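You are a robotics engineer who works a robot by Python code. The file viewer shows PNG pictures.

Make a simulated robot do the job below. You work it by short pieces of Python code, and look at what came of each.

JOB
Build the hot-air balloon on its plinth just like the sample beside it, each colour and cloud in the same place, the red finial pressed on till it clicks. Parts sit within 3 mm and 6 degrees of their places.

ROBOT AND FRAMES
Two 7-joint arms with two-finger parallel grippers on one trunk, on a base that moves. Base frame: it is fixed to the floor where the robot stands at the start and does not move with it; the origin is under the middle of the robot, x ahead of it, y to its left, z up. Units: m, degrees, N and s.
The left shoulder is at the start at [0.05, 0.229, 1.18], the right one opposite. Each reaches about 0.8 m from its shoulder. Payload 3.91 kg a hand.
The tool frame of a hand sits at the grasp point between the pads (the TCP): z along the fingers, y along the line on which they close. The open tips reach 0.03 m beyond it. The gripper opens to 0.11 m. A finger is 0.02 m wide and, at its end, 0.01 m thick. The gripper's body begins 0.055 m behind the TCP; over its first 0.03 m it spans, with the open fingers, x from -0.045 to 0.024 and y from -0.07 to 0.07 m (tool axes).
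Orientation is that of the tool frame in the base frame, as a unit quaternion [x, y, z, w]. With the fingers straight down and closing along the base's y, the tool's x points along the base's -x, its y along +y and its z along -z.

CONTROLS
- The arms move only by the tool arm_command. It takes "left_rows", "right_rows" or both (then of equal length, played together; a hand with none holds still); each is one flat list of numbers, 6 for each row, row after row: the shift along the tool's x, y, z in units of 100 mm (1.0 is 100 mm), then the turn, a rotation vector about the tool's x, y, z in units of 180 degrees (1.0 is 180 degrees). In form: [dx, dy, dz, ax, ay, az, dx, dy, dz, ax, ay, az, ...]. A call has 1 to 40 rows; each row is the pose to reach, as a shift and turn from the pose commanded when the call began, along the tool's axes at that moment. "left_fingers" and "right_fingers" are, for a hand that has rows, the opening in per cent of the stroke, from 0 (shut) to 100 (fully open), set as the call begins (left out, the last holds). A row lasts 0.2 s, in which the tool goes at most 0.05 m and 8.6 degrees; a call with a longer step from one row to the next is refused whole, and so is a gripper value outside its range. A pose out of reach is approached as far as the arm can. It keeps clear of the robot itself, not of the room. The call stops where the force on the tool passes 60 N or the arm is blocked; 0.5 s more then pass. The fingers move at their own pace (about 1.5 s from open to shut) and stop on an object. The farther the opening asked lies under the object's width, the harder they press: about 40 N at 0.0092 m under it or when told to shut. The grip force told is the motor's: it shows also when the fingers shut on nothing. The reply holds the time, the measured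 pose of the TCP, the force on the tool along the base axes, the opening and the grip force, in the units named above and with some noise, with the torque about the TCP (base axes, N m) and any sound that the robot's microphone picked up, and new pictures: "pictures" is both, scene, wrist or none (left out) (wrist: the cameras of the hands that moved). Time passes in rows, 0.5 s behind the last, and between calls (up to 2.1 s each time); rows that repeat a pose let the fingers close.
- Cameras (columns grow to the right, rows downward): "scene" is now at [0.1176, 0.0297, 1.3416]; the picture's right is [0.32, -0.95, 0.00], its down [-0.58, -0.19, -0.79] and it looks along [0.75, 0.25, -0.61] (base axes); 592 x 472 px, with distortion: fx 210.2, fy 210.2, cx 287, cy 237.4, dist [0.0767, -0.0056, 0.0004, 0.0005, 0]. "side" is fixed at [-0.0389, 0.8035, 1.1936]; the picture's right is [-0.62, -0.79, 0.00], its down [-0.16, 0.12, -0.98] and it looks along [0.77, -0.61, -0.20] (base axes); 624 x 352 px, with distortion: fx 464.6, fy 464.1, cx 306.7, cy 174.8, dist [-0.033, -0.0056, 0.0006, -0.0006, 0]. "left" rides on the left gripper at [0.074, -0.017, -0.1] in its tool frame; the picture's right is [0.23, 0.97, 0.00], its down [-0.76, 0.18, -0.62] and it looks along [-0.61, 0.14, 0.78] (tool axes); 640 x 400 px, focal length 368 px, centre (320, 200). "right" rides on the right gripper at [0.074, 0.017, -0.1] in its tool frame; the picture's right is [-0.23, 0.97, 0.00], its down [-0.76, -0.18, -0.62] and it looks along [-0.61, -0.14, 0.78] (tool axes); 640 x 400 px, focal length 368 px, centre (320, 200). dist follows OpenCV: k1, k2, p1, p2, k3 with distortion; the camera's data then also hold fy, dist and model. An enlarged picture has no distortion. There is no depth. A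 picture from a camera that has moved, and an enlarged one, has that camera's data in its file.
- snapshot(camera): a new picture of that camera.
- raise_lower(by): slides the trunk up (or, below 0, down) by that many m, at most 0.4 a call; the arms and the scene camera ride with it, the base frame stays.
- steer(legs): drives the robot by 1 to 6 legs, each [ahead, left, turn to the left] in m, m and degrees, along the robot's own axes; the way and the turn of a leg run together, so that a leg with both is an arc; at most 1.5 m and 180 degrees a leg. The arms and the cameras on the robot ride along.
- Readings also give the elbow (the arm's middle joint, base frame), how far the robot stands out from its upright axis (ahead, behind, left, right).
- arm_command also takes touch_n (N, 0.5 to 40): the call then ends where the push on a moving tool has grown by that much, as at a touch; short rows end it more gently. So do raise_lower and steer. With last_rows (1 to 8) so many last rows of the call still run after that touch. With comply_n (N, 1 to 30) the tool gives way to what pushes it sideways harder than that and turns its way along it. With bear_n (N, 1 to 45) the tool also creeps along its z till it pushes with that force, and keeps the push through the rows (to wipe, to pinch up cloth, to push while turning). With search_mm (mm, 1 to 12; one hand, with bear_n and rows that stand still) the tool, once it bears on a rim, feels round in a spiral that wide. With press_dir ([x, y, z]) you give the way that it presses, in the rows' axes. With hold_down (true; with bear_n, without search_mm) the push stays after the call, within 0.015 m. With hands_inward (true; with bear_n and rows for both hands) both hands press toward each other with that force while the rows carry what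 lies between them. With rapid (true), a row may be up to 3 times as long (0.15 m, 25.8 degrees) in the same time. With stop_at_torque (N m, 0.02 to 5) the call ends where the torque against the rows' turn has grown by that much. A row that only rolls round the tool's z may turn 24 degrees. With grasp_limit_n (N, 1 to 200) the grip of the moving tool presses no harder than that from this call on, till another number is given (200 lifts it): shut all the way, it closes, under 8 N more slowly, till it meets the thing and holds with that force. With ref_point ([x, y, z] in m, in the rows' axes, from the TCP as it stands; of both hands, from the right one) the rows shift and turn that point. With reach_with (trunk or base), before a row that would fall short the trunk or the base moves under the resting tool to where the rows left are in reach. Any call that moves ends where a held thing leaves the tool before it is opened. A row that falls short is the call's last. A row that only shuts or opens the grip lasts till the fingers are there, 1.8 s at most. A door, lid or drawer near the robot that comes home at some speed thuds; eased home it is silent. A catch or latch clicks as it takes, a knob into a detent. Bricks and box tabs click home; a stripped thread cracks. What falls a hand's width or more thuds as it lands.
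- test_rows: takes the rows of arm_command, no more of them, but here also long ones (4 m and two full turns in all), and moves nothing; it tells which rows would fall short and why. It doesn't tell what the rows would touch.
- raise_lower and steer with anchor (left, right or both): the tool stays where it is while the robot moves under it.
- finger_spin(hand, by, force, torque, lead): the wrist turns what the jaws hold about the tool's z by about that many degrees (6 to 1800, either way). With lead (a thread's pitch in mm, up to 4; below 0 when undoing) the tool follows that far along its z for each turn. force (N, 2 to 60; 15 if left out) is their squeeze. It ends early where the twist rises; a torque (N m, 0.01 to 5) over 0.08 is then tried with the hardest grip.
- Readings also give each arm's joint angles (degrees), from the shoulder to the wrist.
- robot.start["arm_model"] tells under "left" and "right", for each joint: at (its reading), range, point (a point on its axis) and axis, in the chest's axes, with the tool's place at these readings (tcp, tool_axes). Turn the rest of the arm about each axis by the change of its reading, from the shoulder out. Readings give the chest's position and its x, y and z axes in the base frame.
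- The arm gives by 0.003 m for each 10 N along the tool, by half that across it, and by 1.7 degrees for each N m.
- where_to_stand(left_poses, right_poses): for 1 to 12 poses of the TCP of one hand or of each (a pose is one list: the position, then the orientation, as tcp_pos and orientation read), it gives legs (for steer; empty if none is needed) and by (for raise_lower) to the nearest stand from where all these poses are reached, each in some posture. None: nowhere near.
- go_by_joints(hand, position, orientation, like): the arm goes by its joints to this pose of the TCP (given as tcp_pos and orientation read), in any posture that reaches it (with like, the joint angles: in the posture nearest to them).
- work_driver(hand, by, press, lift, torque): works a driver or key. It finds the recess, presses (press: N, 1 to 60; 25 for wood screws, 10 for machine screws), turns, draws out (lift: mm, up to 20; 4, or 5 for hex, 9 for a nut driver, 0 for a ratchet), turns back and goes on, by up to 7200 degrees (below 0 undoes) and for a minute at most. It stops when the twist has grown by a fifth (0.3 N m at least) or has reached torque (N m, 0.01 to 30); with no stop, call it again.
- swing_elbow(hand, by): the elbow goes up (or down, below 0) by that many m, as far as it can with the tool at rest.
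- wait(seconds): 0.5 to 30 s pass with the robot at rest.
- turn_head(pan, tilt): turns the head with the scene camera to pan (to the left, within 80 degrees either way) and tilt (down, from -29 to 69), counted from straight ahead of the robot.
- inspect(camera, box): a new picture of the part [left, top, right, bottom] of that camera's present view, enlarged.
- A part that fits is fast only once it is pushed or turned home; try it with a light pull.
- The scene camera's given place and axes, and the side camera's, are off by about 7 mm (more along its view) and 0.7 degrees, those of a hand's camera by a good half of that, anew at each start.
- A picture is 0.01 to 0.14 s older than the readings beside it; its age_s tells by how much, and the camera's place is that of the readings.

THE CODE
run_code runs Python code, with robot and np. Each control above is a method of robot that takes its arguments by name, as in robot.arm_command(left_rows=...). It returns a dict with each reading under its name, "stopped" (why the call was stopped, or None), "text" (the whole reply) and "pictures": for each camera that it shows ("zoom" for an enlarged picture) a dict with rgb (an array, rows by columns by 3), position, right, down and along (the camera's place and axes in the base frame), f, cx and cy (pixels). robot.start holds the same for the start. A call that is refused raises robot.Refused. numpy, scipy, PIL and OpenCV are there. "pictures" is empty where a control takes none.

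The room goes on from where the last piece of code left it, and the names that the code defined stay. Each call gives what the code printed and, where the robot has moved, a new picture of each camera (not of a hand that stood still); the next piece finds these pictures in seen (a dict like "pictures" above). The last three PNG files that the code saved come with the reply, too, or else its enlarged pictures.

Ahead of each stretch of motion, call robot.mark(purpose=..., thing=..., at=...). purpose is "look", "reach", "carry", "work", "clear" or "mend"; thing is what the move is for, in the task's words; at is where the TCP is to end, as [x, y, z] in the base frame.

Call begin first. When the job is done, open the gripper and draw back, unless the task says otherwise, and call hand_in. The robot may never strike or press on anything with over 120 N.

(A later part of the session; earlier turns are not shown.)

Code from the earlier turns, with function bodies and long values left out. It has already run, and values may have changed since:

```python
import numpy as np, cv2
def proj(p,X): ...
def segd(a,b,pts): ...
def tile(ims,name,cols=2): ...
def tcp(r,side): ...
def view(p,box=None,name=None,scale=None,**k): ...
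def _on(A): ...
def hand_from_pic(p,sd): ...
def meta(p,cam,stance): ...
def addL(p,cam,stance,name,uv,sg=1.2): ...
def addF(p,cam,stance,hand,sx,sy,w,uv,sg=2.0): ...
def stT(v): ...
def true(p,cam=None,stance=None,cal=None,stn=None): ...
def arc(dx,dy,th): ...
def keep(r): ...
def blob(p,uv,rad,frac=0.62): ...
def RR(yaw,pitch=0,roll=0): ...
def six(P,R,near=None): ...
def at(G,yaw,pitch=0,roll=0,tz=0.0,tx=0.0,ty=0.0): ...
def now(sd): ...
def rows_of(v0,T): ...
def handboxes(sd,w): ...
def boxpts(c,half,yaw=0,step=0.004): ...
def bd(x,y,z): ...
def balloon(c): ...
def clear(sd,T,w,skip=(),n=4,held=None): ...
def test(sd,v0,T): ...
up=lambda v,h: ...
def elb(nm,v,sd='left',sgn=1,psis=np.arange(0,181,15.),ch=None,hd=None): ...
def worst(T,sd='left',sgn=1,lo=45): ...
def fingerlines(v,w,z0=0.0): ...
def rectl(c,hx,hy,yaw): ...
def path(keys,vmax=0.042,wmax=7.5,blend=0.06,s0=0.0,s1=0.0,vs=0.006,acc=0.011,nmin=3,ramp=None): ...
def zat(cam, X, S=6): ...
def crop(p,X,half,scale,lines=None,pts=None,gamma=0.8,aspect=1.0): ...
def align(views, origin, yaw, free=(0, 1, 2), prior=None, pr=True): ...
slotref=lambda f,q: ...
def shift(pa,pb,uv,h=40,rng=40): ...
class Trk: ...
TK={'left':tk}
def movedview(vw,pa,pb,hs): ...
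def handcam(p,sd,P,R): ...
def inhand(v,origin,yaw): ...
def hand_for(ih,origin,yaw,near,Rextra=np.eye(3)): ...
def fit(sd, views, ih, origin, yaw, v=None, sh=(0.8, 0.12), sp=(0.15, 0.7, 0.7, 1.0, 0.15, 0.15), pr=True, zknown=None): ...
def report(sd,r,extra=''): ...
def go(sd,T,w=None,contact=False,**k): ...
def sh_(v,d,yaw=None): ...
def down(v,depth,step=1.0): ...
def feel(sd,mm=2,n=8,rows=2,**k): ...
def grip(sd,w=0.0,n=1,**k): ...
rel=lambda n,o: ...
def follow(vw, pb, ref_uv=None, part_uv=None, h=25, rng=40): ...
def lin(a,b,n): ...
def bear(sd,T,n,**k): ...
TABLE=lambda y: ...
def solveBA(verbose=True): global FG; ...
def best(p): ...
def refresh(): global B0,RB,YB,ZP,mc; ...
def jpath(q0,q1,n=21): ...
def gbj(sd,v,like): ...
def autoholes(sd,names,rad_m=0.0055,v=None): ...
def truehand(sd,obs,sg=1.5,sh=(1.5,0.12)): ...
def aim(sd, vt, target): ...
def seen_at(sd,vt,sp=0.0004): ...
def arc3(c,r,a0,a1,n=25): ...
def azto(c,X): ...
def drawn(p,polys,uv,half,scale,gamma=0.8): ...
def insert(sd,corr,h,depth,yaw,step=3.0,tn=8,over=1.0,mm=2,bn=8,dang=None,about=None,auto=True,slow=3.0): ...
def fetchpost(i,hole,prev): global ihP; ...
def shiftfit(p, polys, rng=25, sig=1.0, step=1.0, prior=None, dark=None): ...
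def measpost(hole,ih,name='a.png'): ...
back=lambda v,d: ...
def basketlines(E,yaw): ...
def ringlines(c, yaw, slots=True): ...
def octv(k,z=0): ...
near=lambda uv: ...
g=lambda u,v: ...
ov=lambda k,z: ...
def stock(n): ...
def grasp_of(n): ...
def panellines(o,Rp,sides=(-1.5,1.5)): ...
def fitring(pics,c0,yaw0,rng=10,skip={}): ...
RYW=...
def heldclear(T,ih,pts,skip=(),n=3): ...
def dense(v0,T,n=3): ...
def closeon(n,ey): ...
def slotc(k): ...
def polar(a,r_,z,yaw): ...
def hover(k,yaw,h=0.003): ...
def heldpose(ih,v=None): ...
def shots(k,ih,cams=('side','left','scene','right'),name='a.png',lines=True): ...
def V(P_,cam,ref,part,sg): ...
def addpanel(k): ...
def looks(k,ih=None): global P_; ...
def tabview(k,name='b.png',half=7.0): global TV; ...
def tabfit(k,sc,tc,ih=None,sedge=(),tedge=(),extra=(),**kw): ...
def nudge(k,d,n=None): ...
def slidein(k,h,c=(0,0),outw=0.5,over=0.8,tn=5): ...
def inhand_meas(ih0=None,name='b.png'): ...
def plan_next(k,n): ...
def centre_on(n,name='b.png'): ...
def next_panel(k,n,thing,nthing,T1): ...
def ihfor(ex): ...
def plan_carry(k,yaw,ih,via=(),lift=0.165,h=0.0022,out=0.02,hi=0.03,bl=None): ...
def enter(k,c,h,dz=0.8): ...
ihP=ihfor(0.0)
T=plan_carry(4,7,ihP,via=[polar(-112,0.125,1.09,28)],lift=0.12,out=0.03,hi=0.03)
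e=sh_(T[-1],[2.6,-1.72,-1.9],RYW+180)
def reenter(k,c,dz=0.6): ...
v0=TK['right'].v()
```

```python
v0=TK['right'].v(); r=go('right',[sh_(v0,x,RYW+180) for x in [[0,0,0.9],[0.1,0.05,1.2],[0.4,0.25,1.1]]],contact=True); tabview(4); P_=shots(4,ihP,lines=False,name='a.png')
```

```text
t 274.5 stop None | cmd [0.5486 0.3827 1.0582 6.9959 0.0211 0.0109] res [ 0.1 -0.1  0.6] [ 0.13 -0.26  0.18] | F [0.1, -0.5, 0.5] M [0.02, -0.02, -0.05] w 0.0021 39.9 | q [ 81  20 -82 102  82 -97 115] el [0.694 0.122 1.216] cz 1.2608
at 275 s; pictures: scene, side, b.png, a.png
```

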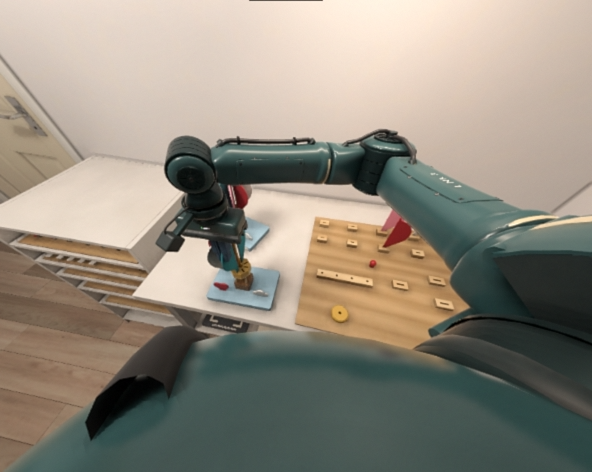

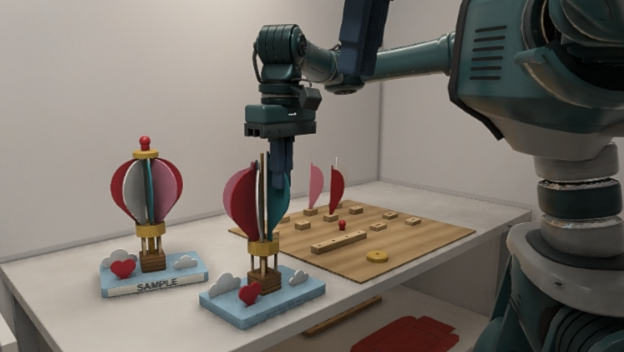

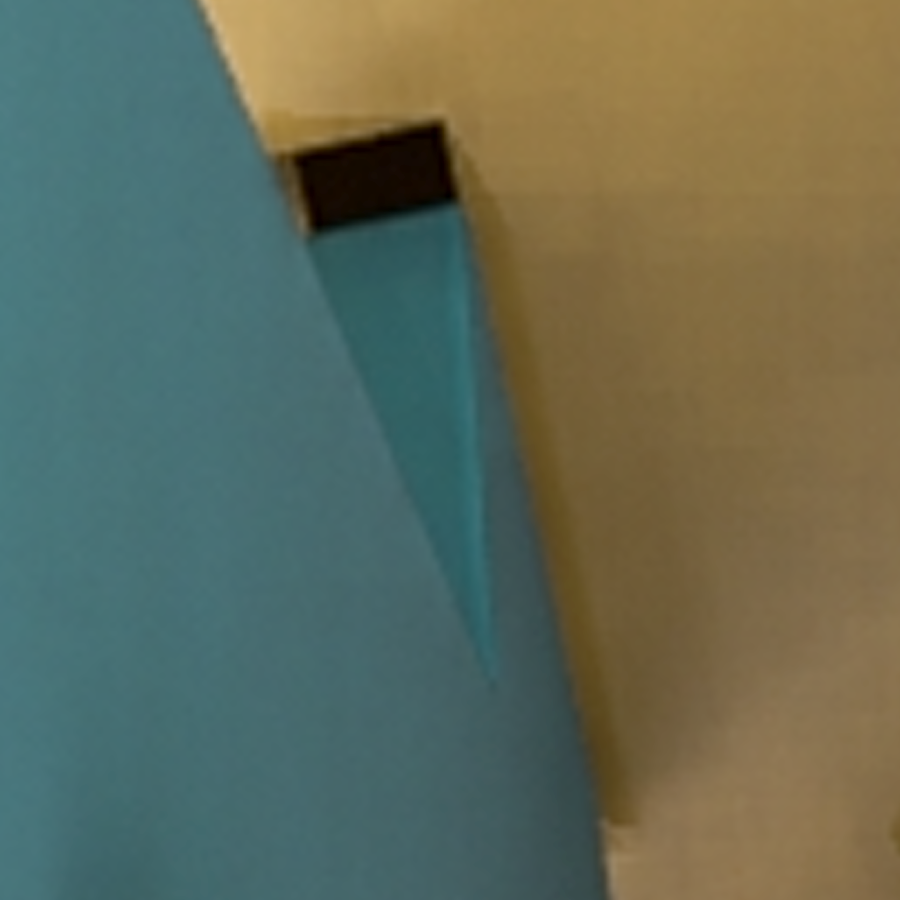

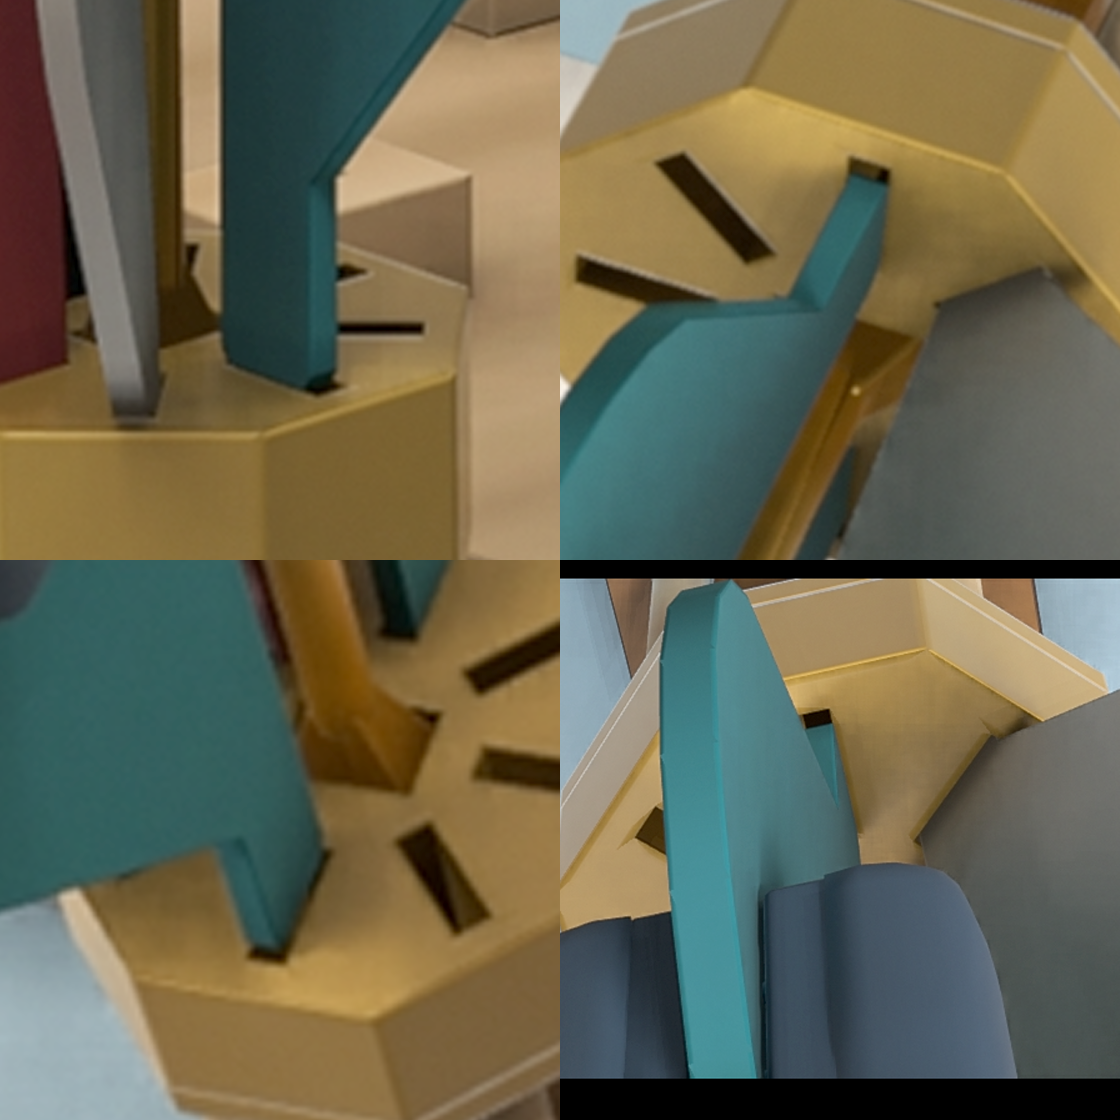

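```python
v0=TK['right'].v(); r=go('right',[sh_(v0,x,RYW+180) for x in [[0,0,0.9],[0,0,1.2],[0.3,0.2,1.2],[0.5,0.35,1.2]]],contact=True); tabview(4); P_=shots(4,ihP,lines=False,name='a.png')
```

```text
t 275.6 stop None | cmd [0.548  0.3823 1.0594 6.998  0.0228 0.0118] res [-0.5 -0.4 -1.4] [ 0.09 -0.09  0.17] | F [0.4, 0.3, -0.2] M [0.05, 0.01, 0.01] w 0.0021 39.5 | q [ 80  20 -82 102  82 -97 116] el [0.694 0.122 1.216] cz 1.2608
at 276 s; pictures: scene, side, b.png, a.png
```

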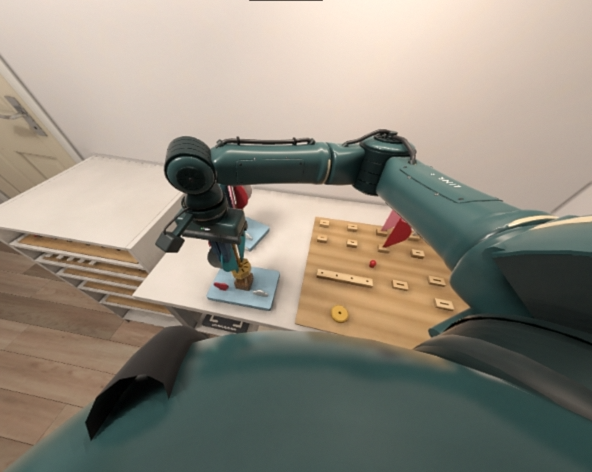

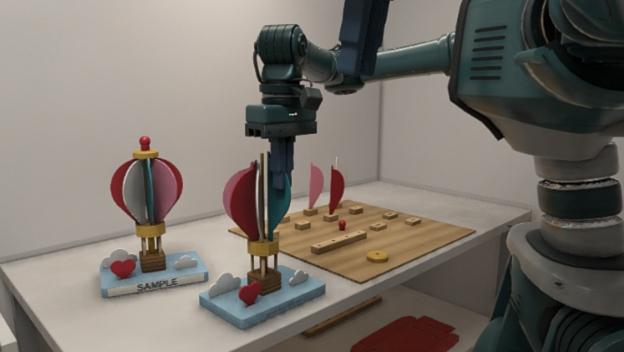

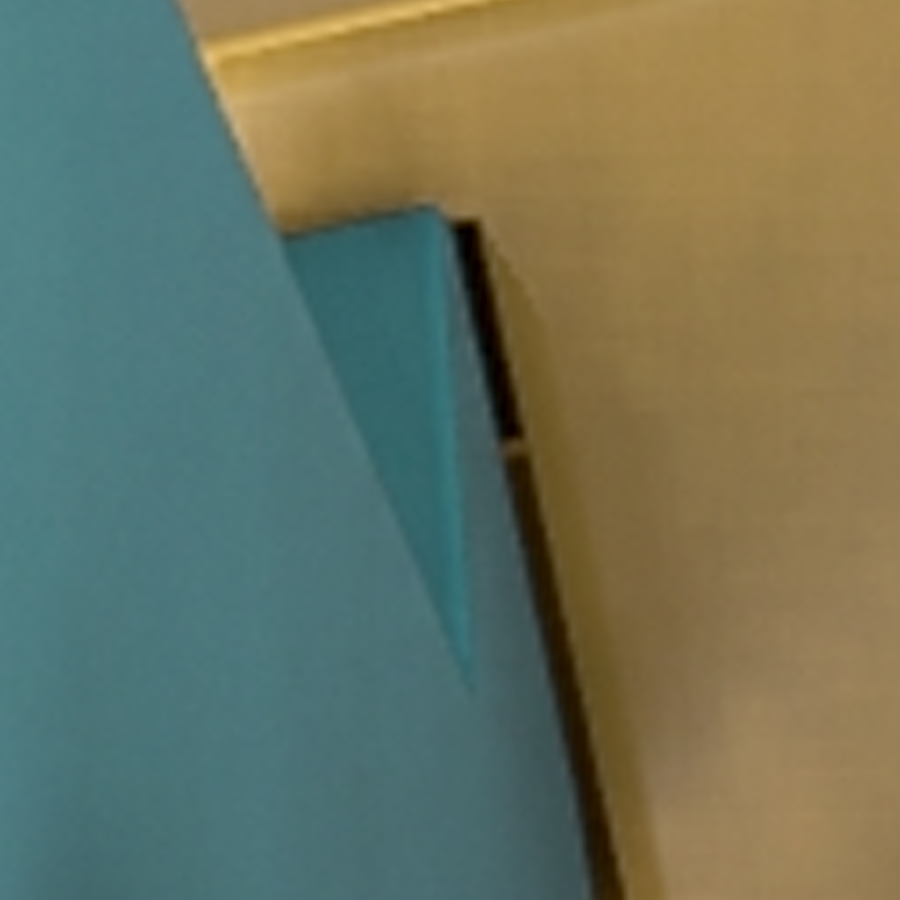

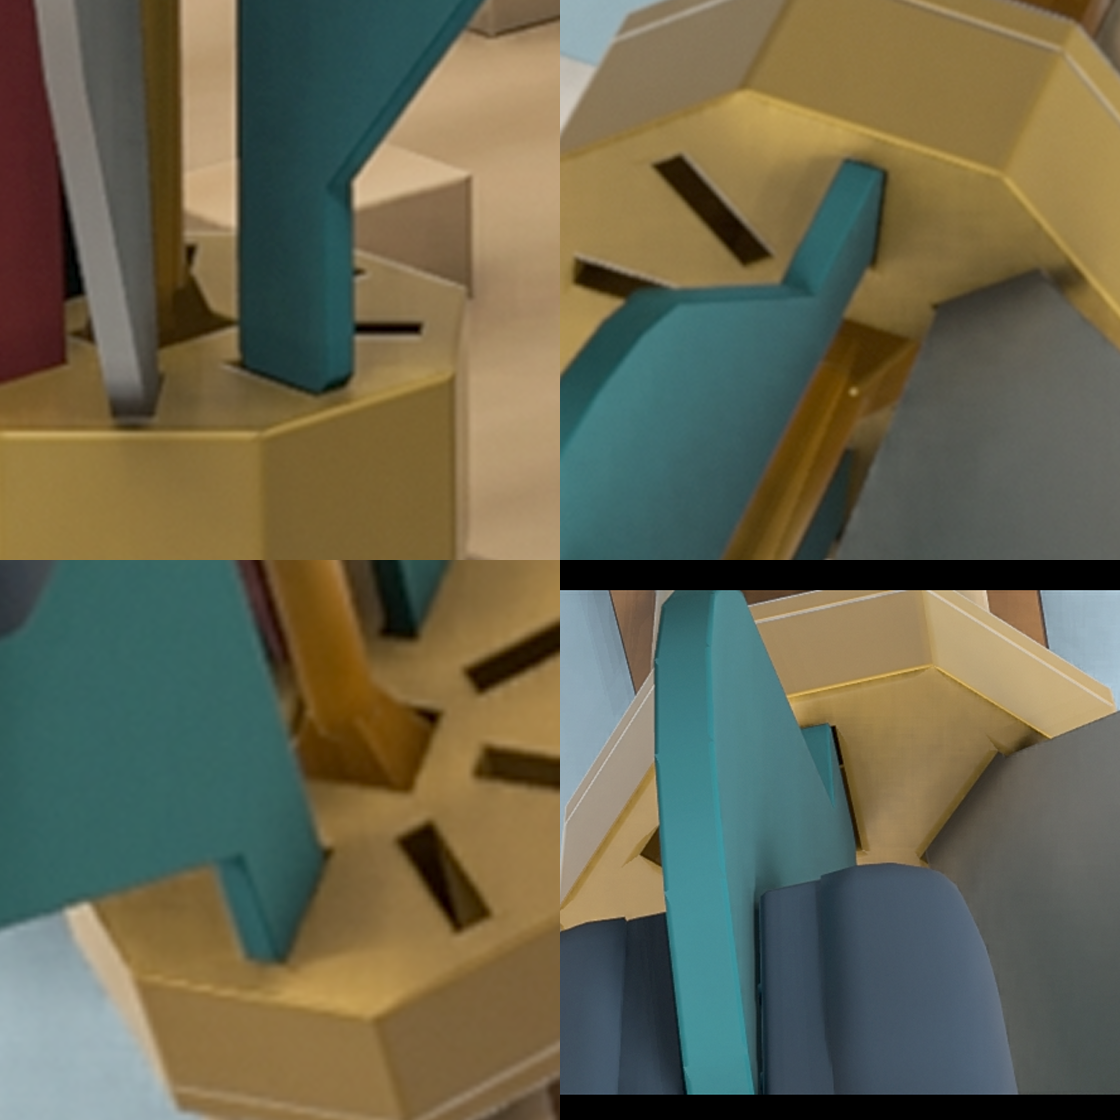

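```python
r=slidein(4,-0.1,(-0.8,-0.1),outw=0.0,over=1.2); P_=shots(4,ihP,lines=False,name='a.png')
```

```text
t 276.9 stop stopped in row 3 (right hand): the force on the tool changed by as much as was asked; the commanded pose now lies on the row's line, as far along as the tool got | cmd [0.5484 0.3825 1.0585 6.9999 0.0246 0.0126] res [-0.4  1.1 -0.3] [ 0.08 -0.13  0.17] | F [0.0, 1.1, 0.9] M [0.03, -0.02, -0.01] w 0.0021 40.2 | q [ 80  20 -82 102  82 -97 116] el [0.689 0.121 1.216] cz 1.2608
  >> ["stopped in row 3 (right hand): the force on the tool changed by as much as was asked; the commanded pose now lies on the row's line, as far along as the tool got"]
went 0.9 of 17.9
at 277 s; pictures: scene, side, a.png
```

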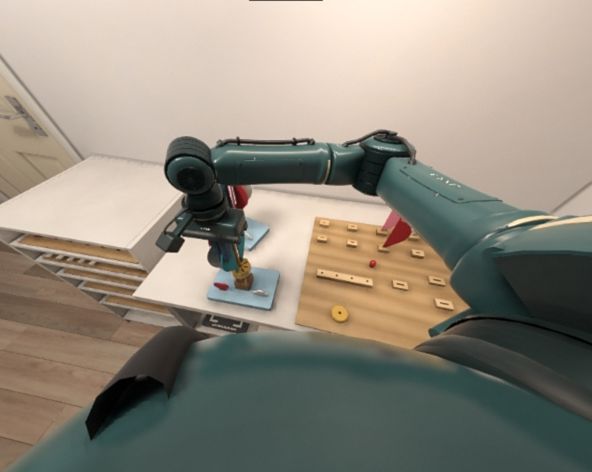

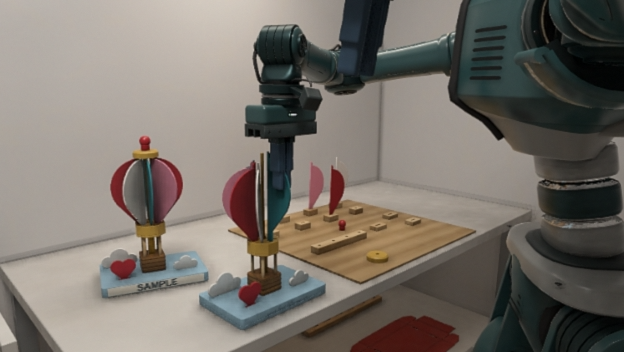

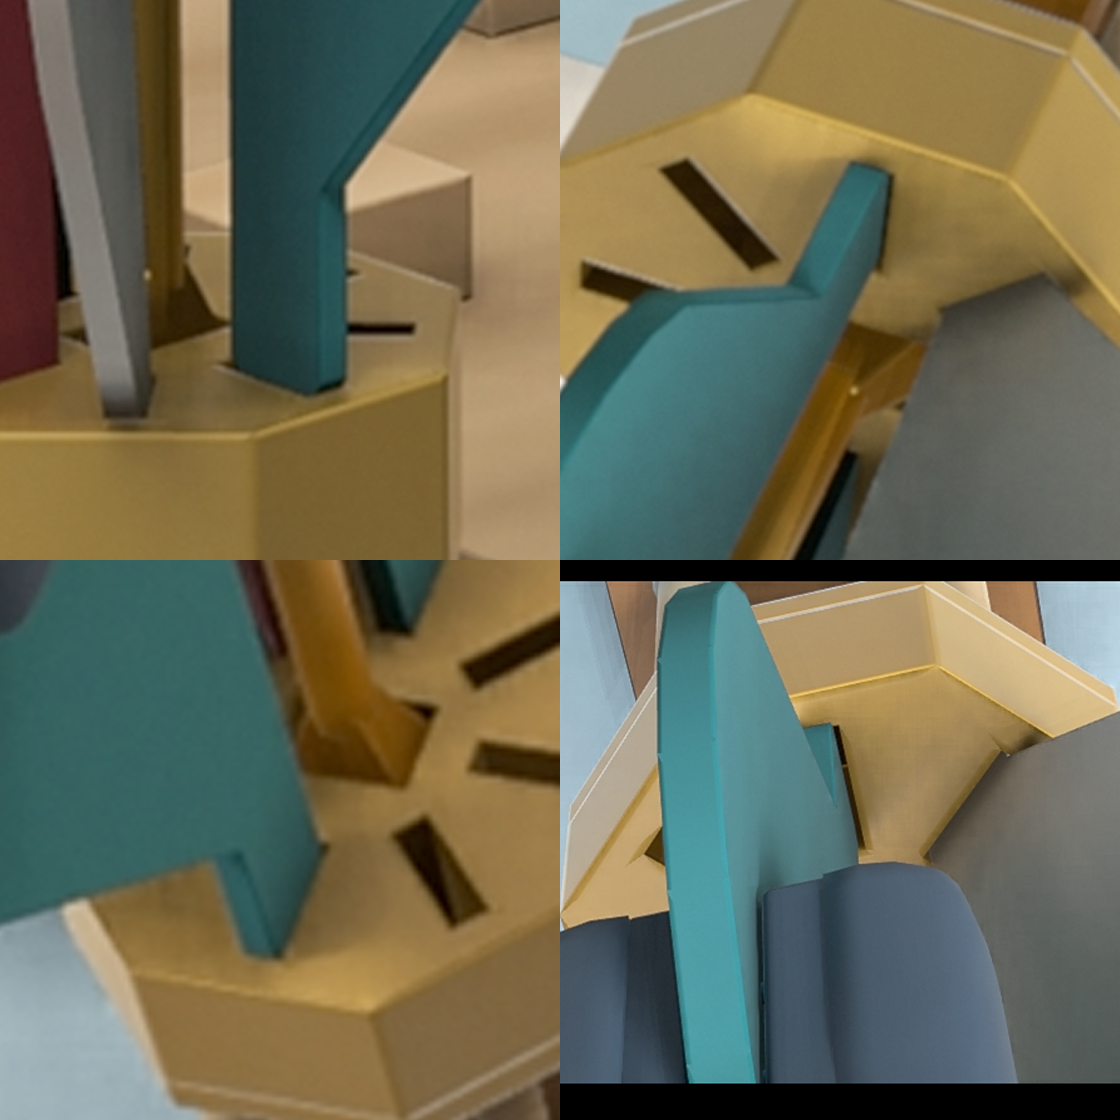

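```python
tabview(4)
ims=[]
for cam in ['side','left','scene']:
    X=slotc(4); p=zat(cam,X); c=true(p); ppm=p['f']/((X-c['position'])@c['along'])*1e-3; hf=int(9*ppm); u=proj(c,X)[0]; box=[int(u[0]-hf),int(u[1]-hf),int(u[0]+hf),int(u[1]+hf)]
    acc=np.mean([np.asarray(zat(cam,X)['rgb'],float) for i in range(1)],0); ims.append(view(p,box,scale=600/(2*hf),gamma=0.7,grid=0))
tile(ims,'a.png',3)
```

```text
at 277 s; pictures: b.png, a.png
```

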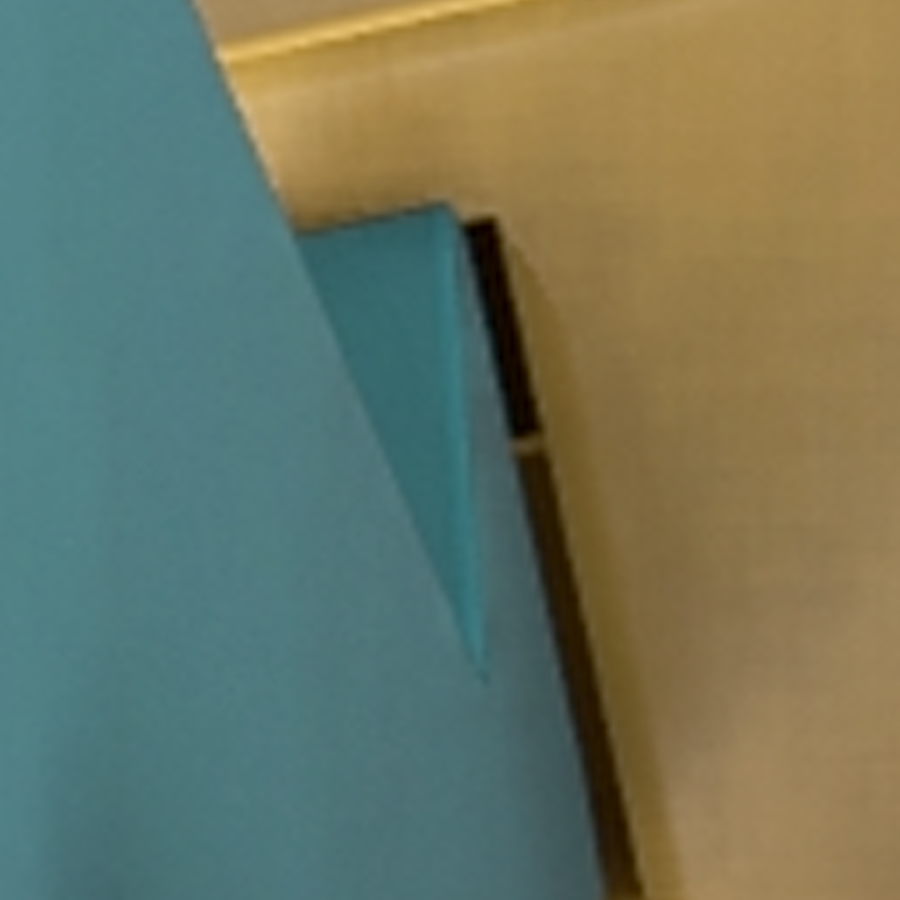

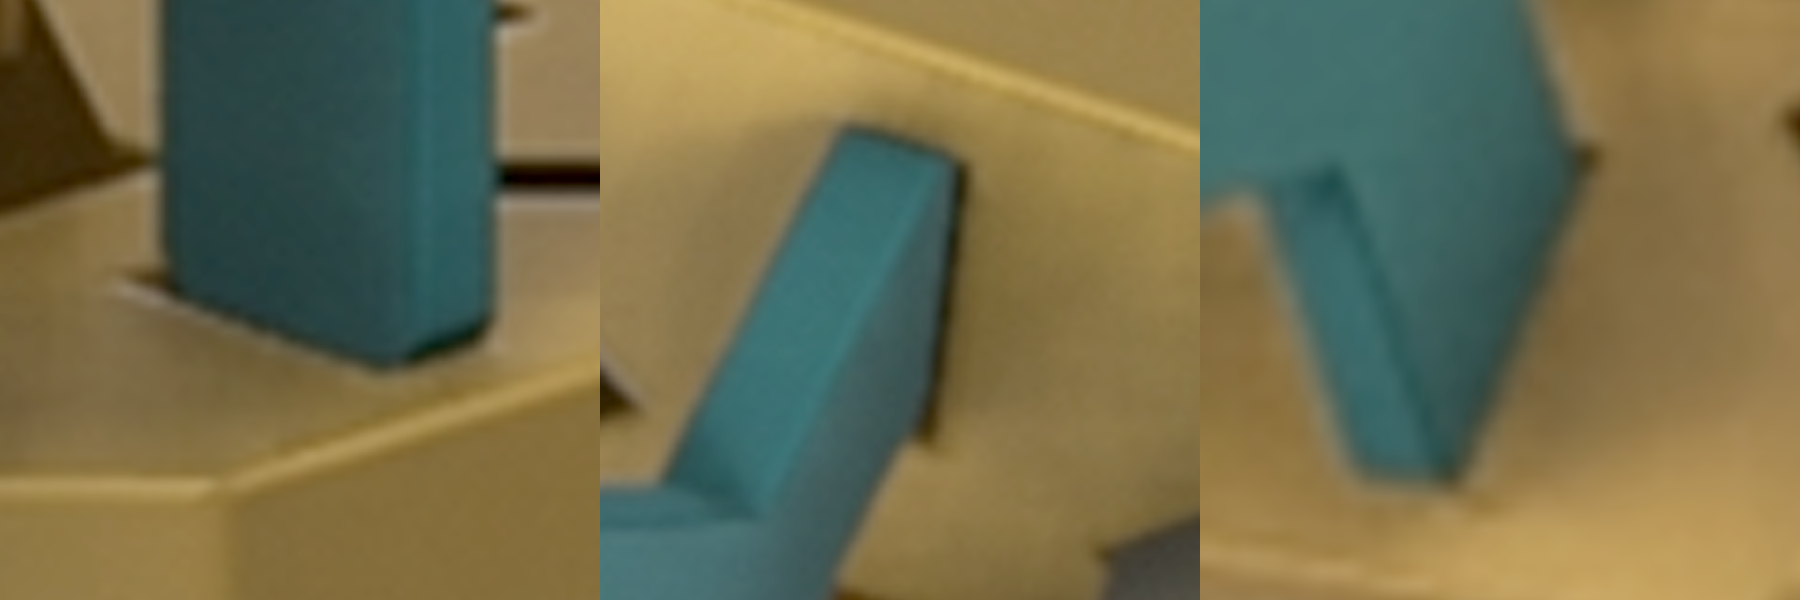

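```python
v0=TK['right'].v(); L=[[-0.3,0,0.7],[-0.8,-0.15,0.8],[-1.0,-0.2,0.2],[-1.0,-0.2,-0.8],[-1.0,-0.2,-2.2]]+[[-1.0+0.5*t,-0.2,-2.2-13.0*t] for t in np.linspace(0,1,6)[1:]]+[[-0.5,-0.2,-16.6],[-0.5,-0.2,-17.8]]
r=go('right',[sh_(v0,x,RYW+180) for x in L],touch_n=5,contact=True); P_=shots(4,ihP,lines=False,name='a.png')
```

```text
t 279.6 stop None | cmd [0.549  0.3827 1.0405 7.0015 0.0262 0.0138] res [ 0.7  0.5 -0.2] [ 0.11 -0.1   0.15] | F [-1.1, 0.3, 0.1] M [0.01, -0.02, 0.01] w 0.0021 40.0 | q [ 79  20 -83 101  80 -95 115] el [0.69  0.119 1.207] cz 1.2608
at 280 s; pictures: scene, right, side, a.png
```

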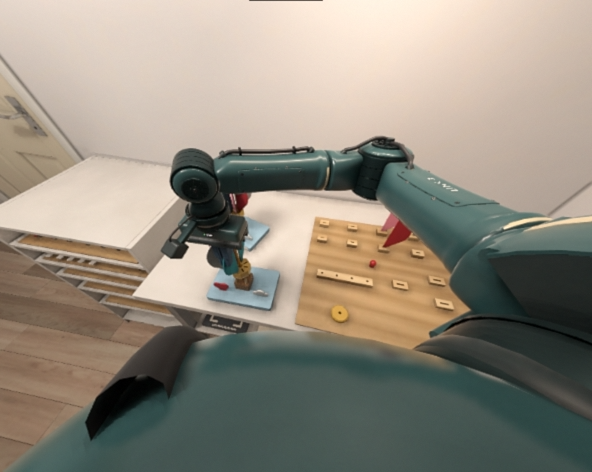

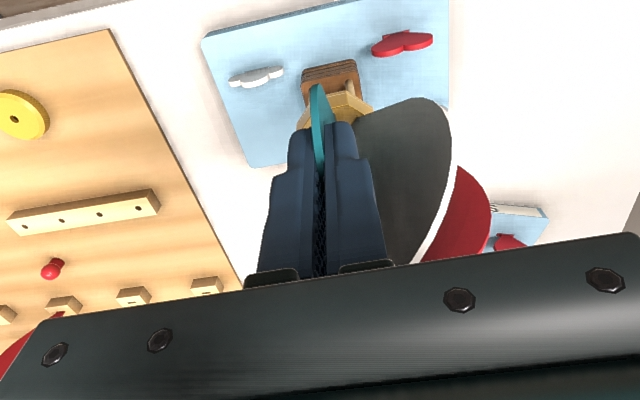

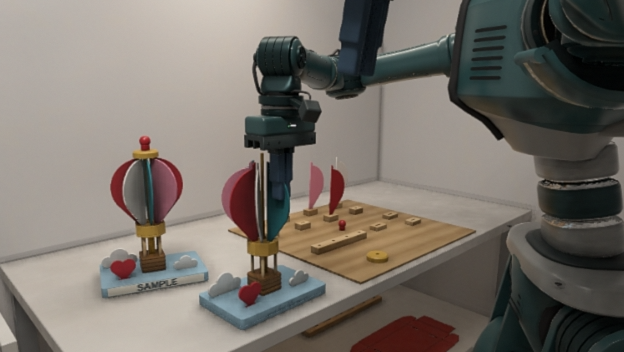

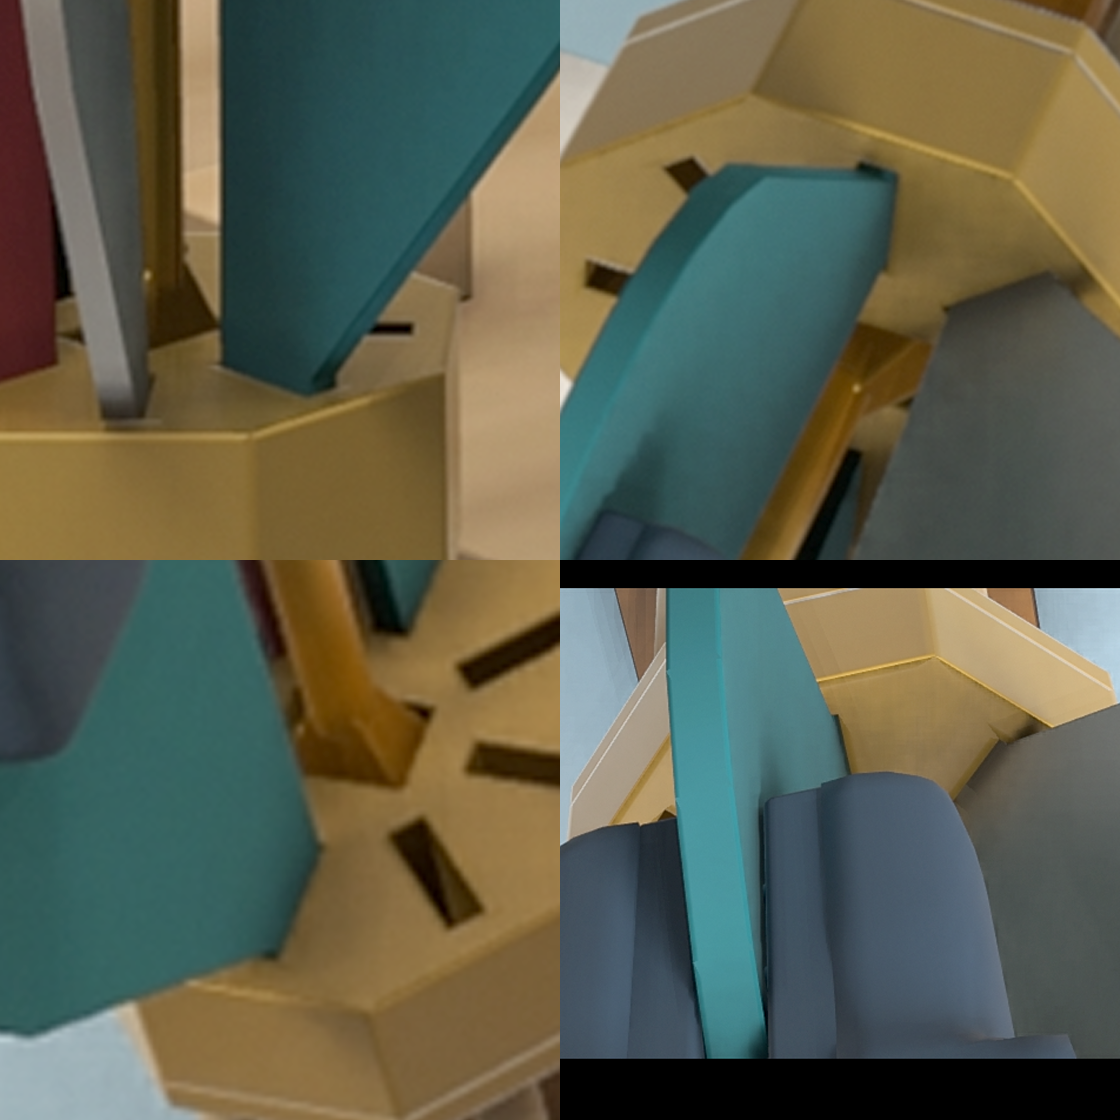

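```python
T1=plan_next(4,'gB4')
```

```text
26 ['pan4-tip 5', 'gB4-tip 5', 'pan3-finger 9', 'mast-rail 29', 'pan2-tip 36', 'pan1-tip 44']
every row is in reach
at 280 s; pictures: scene, side
```

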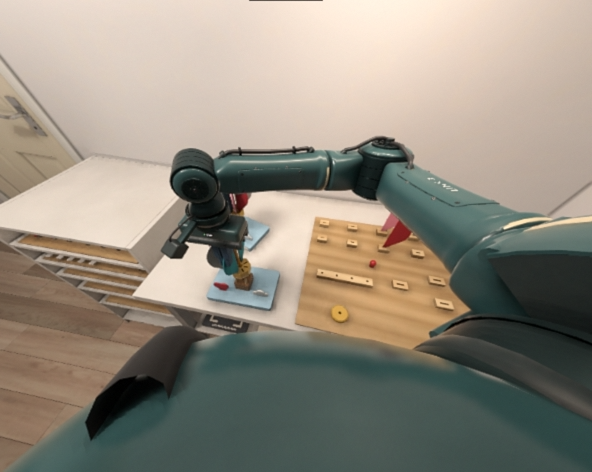

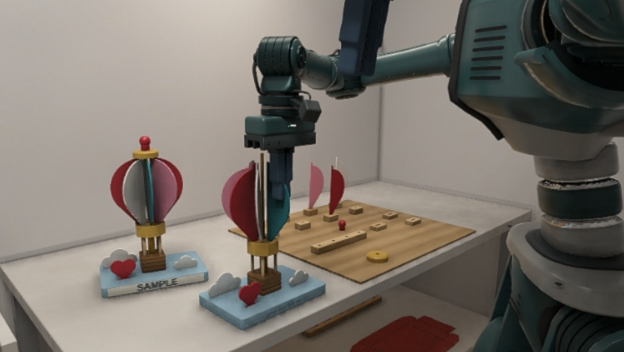

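```python
ey,ex=next_panel(4,'gB4','second teal panel','second white panel',T1); print(ey,ex)
```

```text
t 280.4 stop None | cmd [0.549  0.3827 1.0405 7.0015 0.0262 0.0138]  | F [-0.2, -0.6, 0.8] M [-0.03, -0.02, -0.03] w 0.012 0.0 | q [ 79  20 -83 101  80 -95 115] el [0.69  0.119 1.207] cz 1.2608
t 286.1 stop None | cmd [ 0.9611 -0.1363  0.9518 95.2499  2.     -0.0006] res [-2.   0.4 -0.1] [-0.05 -0.1  -0.12] | F [0.4, 1.1, 0.0] M [-0.02, -0.07, 0.01] w 0.012 0.0 | q [ 62  77 -79  48  98 -73 -84] el [ 0.675 -0.179  1.22 ] cz 1.2613
panel off: across -0.02, along 0.42 mm, q 1.40
-1.0366833796774946 0.42196488559097345
at 286 s; pictures: scene, right, side, c.png, b.png
```

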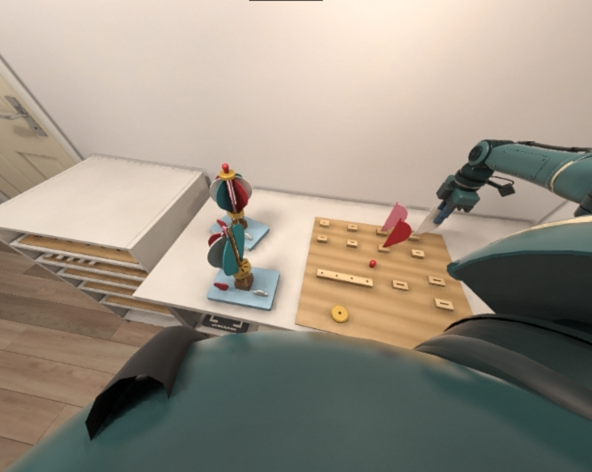

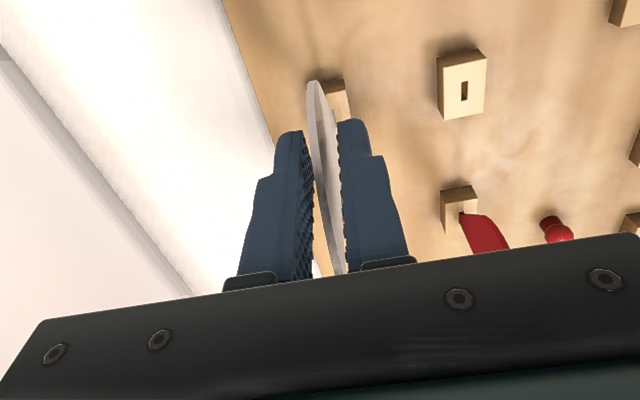

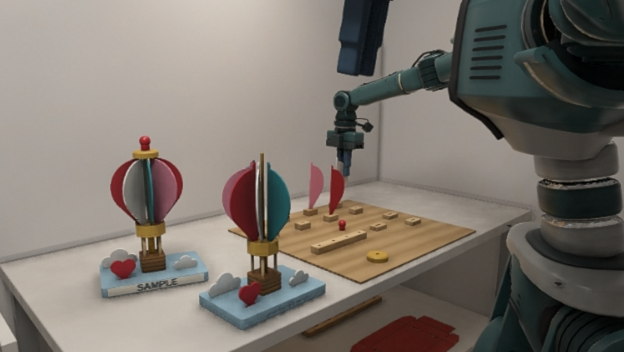

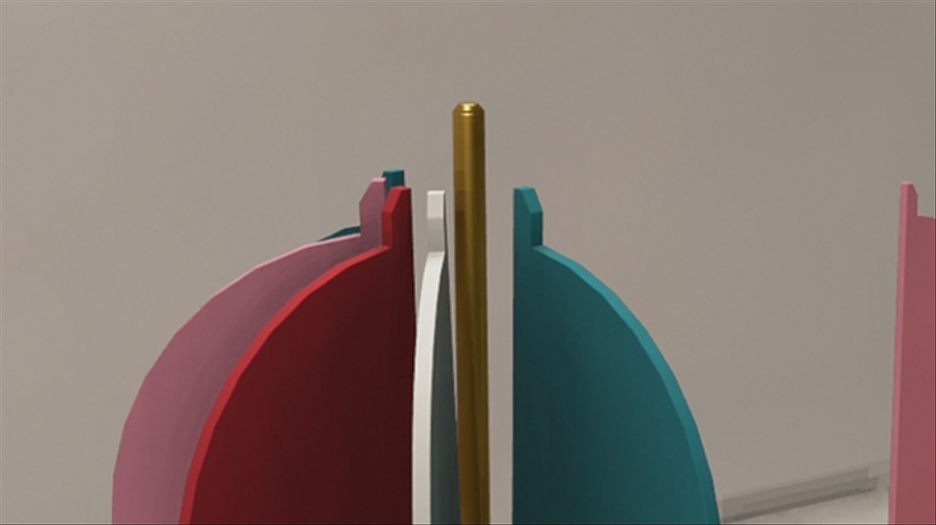

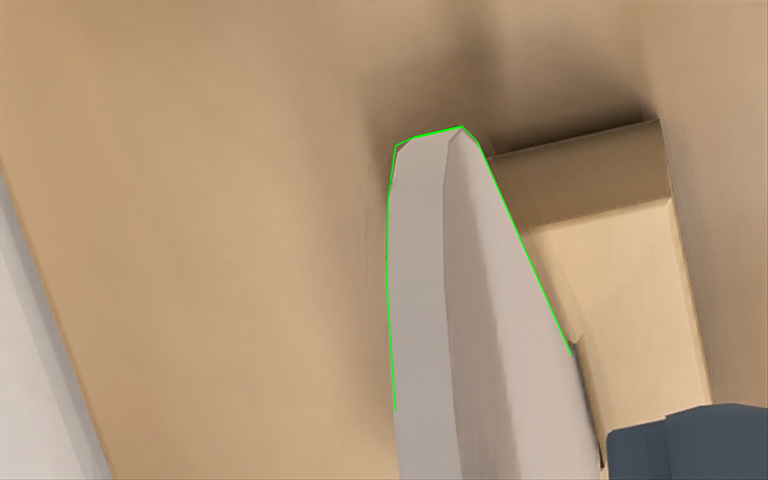

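```python
def extot(n,ex):
    v=TK['right'].v(); o,Rp=stock(n); return ((o-v[:3])@RR(*v[3:]))[0]*1e3+28+ex
e_=extot('gB4',ex); print(e_)
r=closeon('gB4',ey); ihP=ihfor(e_)
T=plan_carry(7,142,ihP,via=[[0.83,0.05,1.125,112,0,0]],lift=0.17,out=0.03,hi=0.035,h=0.0028)
```

```text
0.7482354796454476
t 287.0 stop None | cmd [ 0.9616 -0.1361  0.9517 95.2472  2.0027  0.0022] res [-1.2  0.  -0.7] [ 0.14  0.17 -0.1 ] | F [-0.4, 0.2, 0.2] M [-0.03, 0.06, -0.02] w 0.0021 39.5 | q [ 62  76 -78  47  99 -74 -85] el [ 0.676 -0.178  1.222] cz 1.2613
25 ['pan0-tip 14', 'mast-tip 31', 'pan1-tip 32', 'pan4-tip 41', 'pan2-tip 41'] 
 early ['hgB4 14', 'gF3 22', 'board 33', 'gB3 51', 'hgF4 68', 'hgB3 85'] 
 late ['ringP 5', 'pan0 6', 'mast 7', 'pan1 14', 'pan4 20', 'pan2 20']
every row is in reach
at 287 s; pictures: scene, right, side
```

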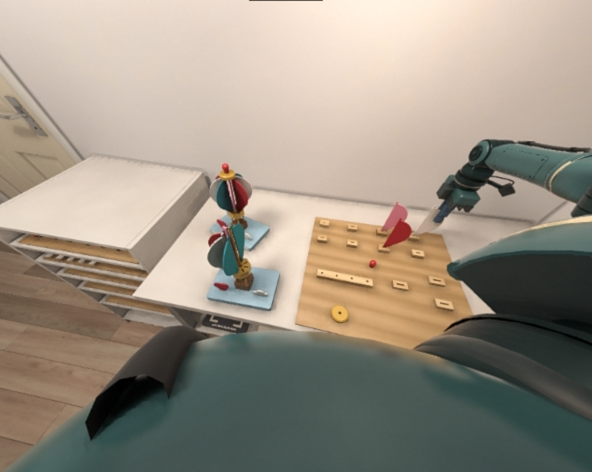

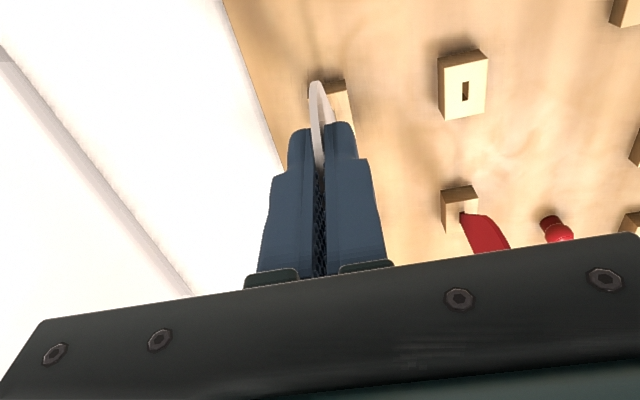

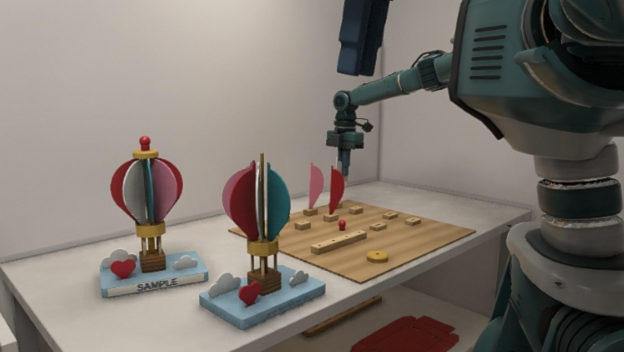

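```python
def bias(T,d=(-1.0,0.4)):
    T=T.copy(); w=np.clip((np.arange(len(T))-(len(T)-14))/6,0,1); T[:,:2]+=w[:,None]*np.array(d)*1e-3; return T
T=bias(T)
robot.mark(purpose='carry',thing='second white panel',at=[float(x) for x in T[-1][:3]-[0,0,0.0205]])
r=go('right',T); tabview(7); P_=shots(7,ihP,lines=False,name='a.png')
```

```text
t 292.4 stop None | cmd [  0.6306   0.3617   1.059  141.9795  -0.0006   0.0043] res [ 1.4  0.4 -1.3] [-0.15  0.21 -0.17] | F [-0.1, 0.2, 0.5] M [0.02, 0.02, 0.0] w 0.0021 40.0 | q [ 81  29 -81  97  83 -96 -33] el [0.712 0.073 1.222] cz 1.2635
at 292 s; pictures: scene, right, side, b.png, a.png
```

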